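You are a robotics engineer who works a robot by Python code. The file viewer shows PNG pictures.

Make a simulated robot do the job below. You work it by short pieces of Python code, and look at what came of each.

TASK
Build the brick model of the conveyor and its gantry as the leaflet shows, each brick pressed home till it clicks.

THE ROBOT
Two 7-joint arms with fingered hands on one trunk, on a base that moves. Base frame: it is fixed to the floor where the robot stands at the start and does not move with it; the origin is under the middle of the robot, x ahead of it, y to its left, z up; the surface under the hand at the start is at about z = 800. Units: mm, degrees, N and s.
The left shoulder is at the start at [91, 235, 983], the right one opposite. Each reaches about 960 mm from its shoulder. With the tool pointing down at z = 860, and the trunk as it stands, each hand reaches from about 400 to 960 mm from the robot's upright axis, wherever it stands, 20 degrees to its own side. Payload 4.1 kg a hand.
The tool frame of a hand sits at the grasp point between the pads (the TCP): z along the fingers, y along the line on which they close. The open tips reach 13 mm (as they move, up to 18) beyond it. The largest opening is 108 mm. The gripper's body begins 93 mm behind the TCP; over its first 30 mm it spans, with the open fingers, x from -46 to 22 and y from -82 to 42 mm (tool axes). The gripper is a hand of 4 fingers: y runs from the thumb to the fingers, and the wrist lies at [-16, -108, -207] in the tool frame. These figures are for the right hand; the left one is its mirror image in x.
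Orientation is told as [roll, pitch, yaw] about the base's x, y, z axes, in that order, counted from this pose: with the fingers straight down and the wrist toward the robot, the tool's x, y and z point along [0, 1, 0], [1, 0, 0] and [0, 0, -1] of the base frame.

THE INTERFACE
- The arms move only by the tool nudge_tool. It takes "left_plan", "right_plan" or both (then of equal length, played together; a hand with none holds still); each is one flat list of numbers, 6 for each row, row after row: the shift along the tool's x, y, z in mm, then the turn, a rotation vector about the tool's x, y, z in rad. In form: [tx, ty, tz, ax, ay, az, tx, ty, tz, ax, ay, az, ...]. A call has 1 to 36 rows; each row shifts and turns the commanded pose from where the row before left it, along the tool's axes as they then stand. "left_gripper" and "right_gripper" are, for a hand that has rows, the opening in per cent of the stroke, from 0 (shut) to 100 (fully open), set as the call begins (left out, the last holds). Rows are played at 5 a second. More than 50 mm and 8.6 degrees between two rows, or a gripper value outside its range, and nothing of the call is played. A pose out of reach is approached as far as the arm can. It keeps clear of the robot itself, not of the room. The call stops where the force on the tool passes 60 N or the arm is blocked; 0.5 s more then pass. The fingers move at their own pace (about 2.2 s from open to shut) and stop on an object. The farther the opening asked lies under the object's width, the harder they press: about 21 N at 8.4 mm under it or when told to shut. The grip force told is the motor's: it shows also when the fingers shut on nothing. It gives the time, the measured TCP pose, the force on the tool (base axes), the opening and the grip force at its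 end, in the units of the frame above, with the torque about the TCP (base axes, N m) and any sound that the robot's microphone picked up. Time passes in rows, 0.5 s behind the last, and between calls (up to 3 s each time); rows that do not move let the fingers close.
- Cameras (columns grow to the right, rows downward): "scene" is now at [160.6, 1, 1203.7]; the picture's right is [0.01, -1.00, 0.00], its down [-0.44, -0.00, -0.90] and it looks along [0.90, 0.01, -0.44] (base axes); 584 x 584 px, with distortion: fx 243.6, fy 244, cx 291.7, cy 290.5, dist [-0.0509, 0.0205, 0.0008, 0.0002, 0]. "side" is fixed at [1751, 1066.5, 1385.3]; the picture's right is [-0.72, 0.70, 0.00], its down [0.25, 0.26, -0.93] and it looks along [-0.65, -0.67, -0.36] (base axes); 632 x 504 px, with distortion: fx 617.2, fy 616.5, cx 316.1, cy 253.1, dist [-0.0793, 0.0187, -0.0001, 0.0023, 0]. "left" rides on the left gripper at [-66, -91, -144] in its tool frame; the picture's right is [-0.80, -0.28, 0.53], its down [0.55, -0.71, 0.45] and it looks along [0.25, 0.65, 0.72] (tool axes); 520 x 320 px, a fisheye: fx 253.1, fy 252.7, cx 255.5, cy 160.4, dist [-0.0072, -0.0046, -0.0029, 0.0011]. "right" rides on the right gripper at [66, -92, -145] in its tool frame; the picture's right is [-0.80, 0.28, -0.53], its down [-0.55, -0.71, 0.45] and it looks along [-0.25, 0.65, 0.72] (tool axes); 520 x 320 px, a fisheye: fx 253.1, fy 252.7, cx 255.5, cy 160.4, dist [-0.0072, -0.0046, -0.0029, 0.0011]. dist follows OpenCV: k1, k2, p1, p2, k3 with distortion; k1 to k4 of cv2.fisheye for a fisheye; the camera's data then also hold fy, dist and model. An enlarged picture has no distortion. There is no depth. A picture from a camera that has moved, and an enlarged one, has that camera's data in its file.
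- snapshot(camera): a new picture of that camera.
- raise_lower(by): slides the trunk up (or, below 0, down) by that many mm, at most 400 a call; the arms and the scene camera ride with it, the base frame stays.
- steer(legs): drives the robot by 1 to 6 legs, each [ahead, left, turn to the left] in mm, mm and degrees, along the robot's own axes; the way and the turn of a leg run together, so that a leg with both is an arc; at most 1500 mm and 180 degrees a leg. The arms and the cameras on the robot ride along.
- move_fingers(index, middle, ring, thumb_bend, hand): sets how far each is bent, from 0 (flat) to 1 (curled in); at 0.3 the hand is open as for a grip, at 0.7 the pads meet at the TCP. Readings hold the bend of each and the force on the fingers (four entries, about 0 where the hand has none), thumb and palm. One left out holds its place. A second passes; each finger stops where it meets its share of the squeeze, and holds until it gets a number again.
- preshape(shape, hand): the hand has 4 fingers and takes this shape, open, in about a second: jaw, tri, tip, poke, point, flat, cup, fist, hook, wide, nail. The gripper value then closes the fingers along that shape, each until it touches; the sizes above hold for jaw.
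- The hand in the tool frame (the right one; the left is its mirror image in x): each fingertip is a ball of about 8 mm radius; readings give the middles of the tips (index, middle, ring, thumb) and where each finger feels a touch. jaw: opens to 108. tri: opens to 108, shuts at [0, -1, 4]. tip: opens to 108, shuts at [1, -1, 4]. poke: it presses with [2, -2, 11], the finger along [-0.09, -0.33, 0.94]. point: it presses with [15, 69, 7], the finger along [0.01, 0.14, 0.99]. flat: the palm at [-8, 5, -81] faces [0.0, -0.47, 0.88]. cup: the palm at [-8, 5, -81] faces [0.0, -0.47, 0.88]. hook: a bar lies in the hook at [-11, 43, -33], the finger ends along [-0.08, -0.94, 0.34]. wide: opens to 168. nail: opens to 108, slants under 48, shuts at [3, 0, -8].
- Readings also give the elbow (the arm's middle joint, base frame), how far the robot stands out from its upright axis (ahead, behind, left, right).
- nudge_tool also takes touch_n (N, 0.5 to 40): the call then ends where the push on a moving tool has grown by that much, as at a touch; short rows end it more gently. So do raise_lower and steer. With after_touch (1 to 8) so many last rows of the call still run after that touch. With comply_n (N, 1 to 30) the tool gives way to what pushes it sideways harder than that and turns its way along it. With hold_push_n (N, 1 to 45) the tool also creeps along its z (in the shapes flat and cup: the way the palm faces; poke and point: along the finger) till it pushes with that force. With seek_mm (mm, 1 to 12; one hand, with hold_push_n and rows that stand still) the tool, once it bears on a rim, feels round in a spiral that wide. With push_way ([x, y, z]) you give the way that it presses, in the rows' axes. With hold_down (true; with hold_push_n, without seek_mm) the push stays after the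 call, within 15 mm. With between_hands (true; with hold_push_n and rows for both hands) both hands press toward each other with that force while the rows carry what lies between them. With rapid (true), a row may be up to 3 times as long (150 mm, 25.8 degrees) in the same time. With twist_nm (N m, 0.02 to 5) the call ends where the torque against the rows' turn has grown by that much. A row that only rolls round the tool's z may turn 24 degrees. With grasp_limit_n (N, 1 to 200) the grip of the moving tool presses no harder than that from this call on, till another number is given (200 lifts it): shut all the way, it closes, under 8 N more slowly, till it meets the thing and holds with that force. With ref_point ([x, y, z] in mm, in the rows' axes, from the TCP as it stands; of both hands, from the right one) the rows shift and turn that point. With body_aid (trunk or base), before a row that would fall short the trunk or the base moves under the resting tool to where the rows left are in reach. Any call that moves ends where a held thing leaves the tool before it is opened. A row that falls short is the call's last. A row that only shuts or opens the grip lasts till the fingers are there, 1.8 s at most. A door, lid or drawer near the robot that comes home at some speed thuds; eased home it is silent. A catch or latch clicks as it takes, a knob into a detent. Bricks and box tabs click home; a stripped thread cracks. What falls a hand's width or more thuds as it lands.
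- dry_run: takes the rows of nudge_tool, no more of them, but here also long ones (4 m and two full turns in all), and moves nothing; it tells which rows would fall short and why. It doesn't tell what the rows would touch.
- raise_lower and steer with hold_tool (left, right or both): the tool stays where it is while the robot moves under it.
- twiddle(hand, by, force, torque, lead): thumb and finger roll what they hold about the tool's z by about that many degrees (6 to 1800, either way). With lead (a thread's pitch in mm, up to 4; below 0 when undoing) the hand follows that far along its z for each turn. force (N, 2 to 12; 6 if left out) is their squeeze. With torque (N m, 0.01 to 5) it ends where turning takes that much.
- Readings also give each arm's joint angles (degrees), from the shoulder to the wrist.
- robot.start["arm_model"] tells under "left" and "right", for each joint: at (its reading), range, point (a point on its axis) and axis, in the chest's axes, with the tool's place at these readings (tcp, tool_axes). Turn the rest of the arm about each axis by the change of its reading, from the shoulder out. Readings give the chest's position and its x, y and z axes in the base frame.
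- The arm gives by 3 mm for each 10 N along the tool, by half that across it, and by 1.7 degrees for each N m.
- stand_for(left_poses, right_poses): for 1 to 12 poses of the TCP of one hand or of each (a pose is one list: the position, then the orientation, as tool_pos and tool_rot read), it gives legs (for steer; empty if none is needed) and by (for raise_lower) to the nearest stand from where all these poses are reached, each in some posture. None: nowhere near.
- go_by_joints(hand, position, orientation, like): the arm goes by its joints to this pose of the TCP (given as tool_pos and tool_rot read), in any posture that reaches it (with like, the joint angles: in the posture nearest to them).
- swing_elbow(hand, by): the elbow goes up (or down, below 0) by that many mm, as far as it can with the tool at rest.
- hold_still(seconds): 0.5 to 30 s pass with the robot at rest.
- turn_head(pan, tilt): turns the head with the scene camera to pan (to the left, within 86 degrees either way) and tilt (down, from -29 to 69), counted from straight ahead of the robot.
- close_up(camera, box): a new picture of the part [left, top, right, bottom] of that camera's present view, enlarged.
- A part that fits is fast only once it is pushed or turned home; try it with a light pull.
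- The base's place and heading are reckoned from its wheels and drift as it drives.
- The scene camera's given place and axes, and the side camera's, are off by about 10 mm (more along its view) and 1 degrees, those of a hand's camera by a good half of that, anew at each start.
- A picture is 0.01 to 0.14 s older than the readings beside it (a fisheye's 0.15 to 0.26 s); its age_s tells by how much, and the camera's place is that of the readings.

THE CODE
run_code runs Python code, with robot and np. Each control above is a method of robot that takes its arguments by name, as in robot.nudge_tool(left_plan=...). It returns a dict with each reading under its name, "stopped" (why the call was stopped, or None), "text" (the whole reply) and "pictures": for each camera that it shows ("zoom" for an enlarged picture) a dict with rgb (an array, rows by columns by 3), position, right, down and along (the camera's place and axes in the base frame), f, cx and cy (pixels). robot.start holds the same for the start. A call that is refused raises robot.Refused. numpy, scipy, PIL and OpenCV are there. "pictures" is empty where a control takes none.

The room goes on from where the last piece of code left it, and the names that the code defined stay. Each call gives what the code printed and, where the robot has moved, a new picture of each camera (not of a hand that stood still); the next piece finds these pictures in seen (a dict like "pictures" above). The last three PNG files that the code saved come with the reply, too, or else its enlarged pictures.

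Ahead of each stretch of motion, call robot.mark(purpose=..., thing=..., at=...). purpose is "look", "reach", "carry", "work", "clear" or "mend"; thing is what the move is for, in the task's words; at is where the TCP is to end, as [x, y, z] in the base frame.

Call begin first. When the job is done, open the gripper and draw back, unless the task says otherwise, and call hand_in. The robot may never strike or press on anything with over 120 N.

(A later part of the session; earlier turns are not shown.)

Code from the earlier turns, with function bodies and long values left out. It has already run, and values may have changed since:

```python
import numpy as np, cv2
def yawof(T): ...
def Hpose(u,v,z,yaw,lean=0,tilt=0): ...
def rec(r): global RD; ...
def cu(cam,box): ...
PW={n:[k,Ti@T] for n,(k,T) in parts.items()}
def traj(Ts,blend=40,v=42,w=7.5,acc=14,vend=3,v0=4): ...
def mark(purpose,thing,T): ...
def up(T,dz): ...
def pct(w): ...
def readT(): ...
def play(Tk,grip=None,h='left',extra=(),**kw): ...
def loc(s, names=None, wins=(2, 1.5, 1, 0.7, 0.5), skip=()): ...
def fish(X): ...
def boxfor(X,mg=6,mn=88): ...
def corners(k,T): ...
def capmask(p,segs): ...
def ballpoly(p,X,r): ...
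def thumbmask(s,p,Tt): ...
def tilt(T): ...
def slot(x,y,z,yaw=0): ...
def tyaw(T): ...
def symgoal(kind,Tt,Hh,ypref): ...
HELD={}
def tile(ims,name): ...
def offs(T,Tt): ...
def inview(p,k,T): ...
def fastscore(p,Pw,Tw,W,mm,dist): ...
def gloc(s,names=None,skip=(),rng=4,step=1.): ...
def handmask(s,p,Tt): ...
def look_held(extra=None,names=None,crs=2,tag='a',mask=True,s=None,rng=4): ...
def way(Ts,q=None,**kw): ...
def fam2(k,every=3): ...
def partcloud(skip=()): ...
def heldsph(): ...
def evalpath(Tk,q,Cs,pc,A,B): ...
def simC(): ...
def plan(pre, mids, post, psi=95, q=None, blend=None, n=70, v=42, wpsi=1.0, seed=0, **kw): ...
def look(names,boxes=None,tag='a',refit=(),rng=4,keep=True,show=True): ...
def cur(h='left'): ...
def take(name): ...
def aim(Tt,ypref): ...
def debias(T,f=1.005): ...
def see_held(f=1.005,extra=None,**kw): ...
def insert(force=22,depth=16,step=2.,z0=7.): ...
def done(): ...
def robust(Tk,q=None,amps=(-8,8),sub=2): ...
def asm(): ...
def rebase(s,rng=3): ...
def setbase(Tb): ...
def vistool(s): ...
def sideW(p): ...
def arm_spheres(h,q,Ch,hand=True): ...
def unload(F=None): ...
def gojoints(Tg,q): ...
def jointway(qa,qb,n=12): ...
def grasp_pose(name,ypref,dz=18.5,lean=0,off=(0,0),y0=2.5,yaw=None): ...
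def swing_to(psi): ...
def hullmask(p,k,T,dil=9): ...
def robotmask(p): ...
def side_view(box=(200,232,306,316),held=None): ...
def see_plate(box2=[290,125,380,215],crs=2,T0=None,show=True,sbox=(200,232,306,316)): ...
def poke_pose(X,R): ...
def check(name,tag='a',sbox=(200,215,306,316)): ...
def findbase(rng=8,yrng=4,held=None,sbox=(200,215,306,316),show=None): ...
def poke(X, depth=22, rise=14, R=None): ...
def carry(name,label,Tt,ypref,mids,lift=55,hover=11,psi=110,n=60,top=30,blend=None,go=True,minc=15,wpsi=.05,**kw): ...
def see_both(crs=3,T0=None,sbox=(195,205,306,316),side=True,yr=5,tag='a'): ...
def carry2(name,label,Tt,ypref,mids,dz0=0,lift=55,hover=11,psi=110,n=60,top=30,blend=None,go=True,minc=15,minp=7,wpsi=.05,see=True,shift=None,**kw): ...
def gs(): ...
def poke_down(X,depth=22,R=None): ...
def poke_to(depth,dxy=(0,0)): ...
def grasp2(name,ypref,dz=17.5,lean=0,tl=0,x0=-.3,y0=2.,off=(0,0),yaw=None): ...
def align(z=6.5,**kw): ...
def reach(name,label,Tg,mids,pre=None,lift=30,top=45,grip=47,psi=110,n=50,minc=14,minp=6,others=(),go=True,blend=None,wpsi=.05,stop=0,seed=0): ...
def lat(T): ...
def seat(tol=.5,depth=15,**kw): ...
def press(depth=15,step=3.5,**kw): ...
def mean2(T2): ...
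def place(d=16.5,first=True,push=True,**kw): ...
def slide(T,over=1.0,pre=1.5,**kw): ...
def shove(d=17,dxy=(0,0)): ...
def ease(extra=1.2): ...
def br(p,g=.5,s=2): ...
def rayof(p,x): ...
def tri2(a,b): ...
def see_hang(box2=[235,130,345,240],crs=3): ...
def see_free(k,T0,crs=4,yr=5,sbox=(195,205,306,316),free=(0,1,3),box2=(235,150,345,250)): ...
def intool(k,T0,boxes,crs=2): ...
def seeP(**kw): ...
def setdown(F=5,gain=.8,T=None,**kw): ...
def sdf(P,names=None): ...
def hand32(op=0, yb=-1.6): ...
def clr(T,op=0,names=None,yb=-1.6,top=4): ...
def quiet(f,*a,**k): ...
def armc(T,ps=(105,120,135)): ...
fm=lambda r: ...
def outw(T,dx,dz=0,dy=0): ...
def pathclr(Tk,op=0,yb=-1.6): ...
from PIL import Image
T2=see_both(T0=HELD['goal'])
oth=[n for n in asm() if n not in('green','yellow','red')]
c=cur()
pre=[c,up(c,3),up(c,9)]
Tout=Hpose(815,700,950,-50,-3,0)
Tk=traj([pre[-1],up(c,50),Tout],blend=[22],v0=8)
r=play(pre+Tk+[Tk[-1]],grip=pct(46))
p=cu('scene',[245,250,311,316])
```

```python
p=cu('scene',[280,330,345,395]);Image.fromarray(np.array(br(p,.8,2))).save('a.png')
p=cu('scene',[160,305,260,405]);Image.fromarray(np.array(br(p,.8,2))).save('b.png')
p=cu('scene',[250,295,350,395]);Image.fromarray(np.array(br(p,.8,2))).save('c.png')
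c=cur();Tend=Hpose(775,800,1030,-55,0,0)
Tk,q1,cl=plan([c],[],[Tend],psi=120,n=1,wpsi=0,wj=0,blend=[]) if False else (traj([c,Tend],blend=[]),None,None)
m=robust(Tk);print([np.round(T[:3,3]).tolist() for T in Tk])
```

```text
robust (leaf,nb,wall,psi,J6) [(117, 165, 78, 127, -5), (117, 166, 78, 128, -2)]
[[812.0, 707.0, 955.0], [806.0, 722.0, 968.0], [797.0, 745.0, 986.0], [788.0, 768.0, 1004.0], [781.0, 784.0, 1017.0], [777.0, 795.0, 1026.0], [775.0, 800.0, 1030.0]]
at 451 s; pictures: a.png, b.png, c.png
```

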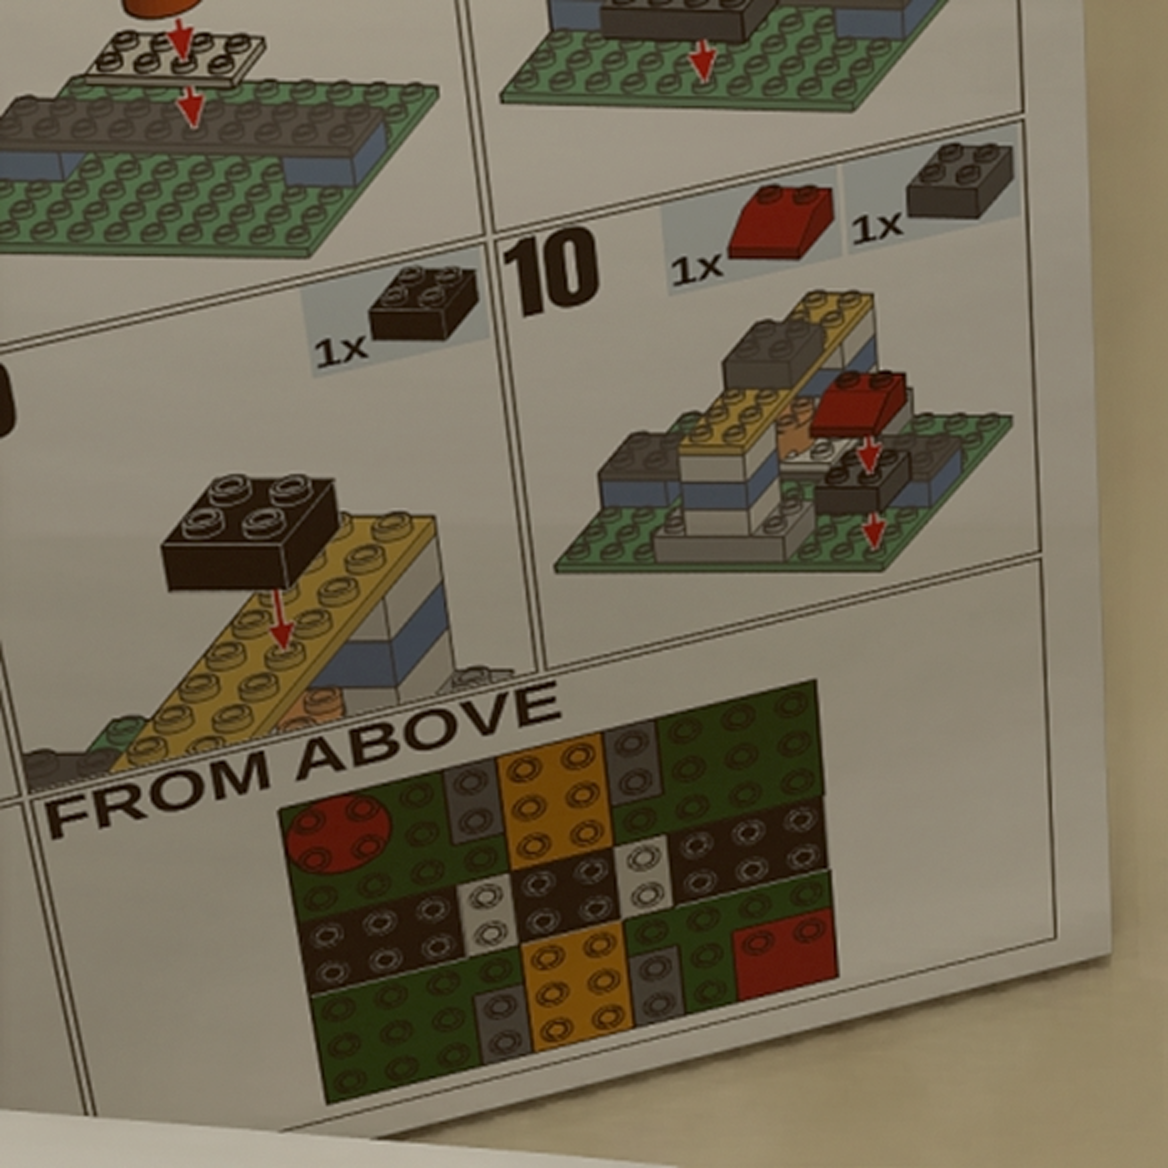

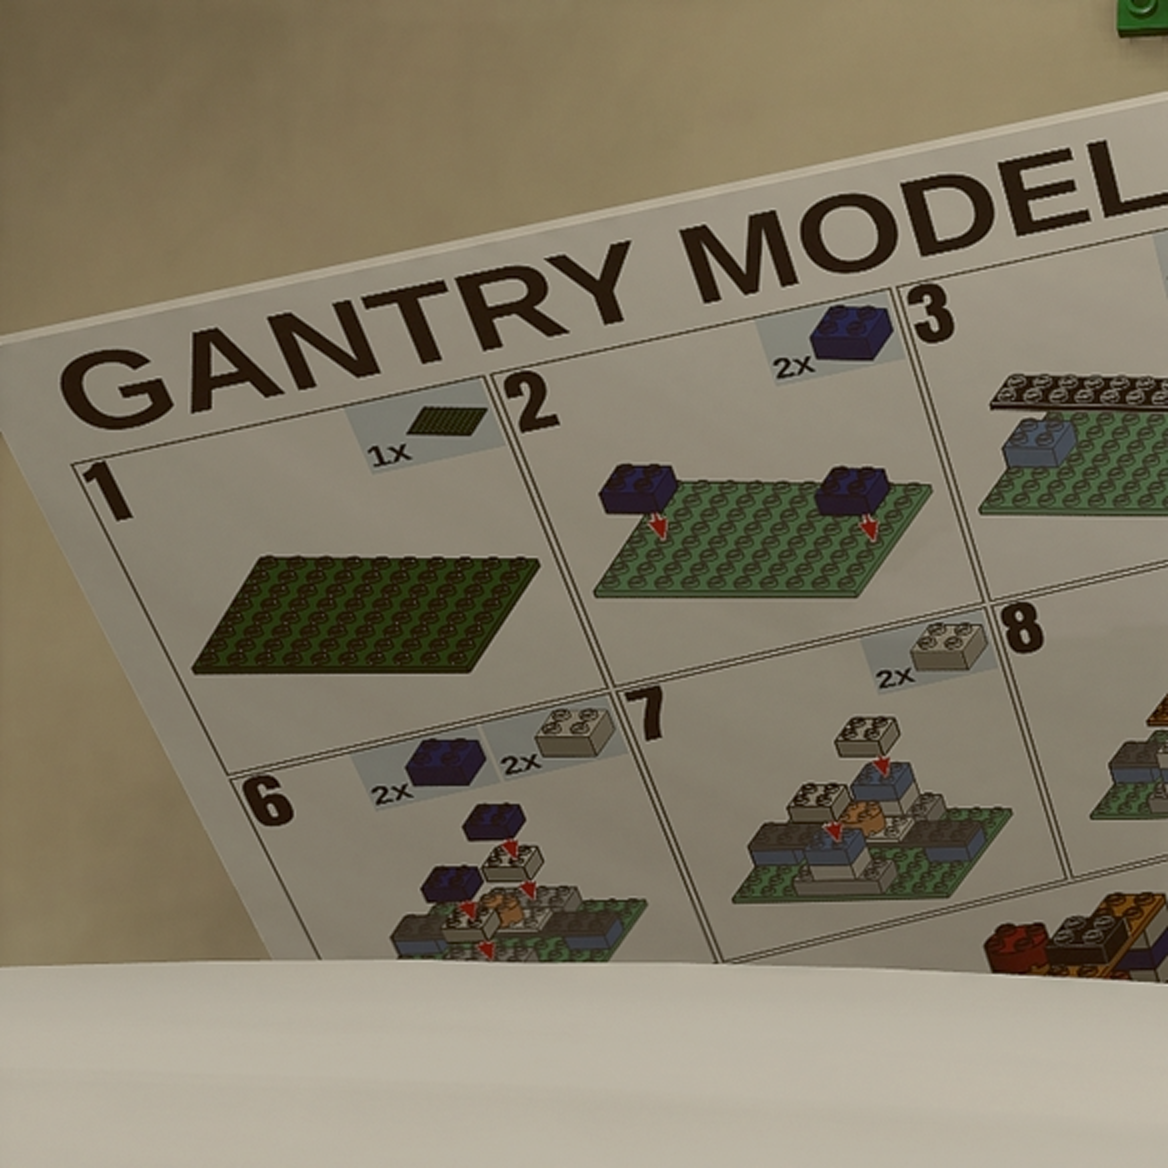

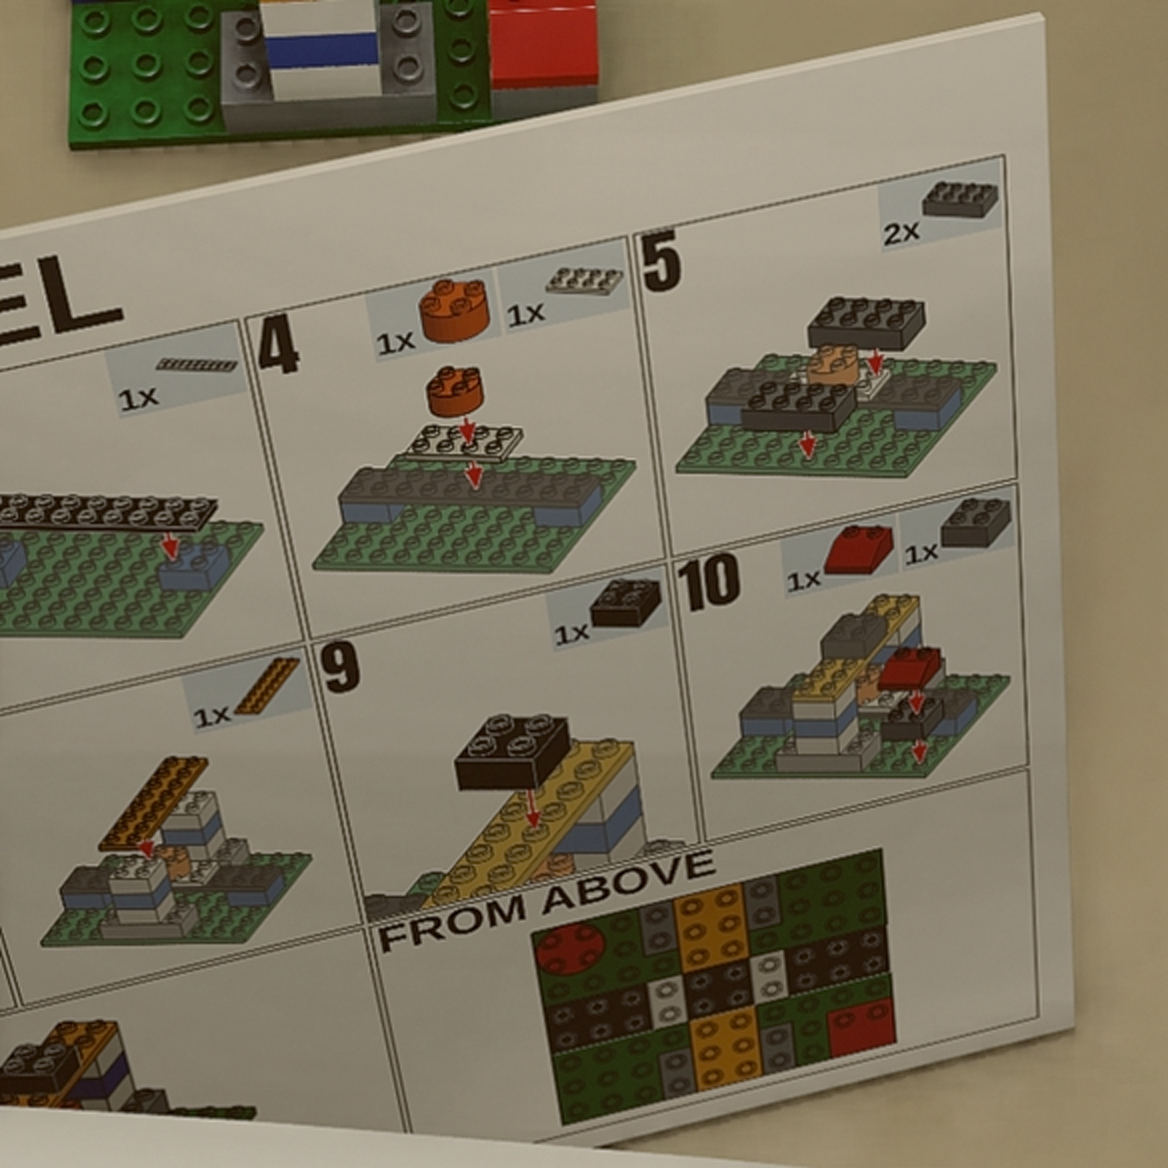

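```python
mark('clear','finished model',Tend)
r=play(Tk,grip=100);print(r['left_grip_width'],r['right_grip_width'],r.get('heard'))
p=cu('side',[196,226,280,304]);Image.fromarray(np.array(br(p,.6,2))).save('a.png')
print(findbase(sbox=(195,205,306,316)),PW['base'][1][:3,3],yawof(PW['base'][1]))
```

```text
t 453.2 stop None | tcp [ 774.42  799.37 1029.3 ] rot [  0.    0.1 -55.1] F [0.6, -0.3, 0.6] w 105.4 gf 0.1 | q [  86.5   88.2 -132.9  120.6    5.1   -3.5   73.5] psi 127 chest z 1371.9
105.4 107.9 None
 base shift [-0.02  0.05  0.02] score 0.46
0.45545572837240994 [802.12 558.45 801.09] -92.11100648713222
at 453 s; pictures: scene, left, side, a.png
```

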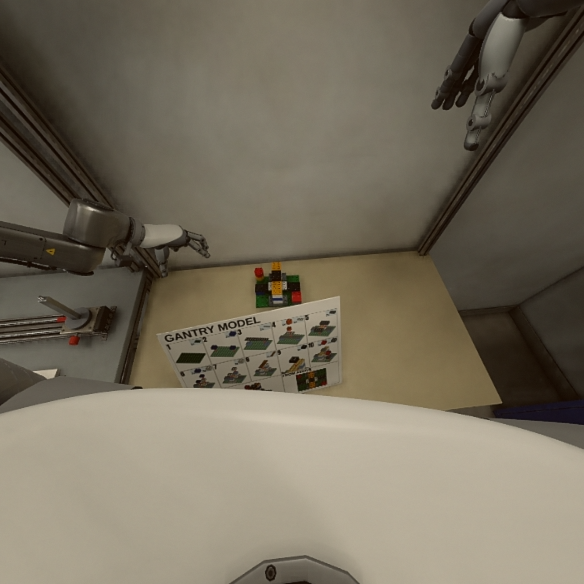

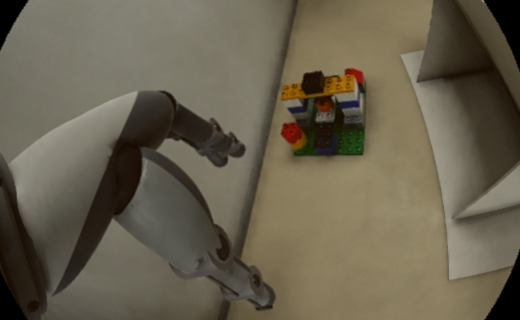

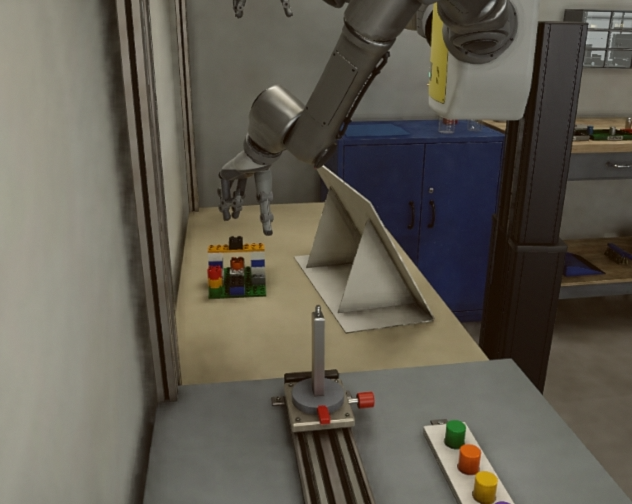

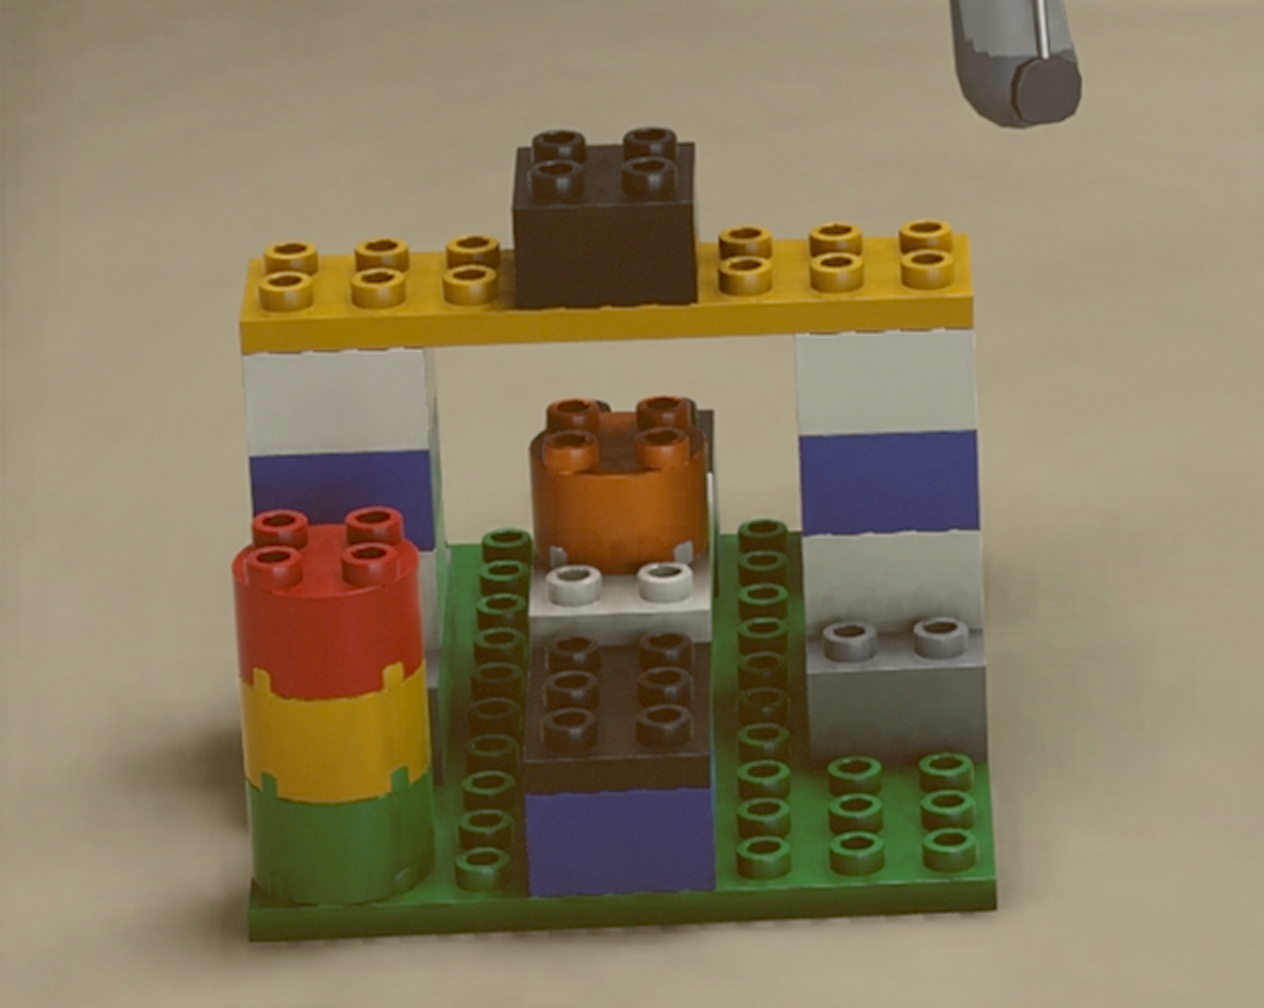

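Request:
hand_in()

```text
Handed in.
```

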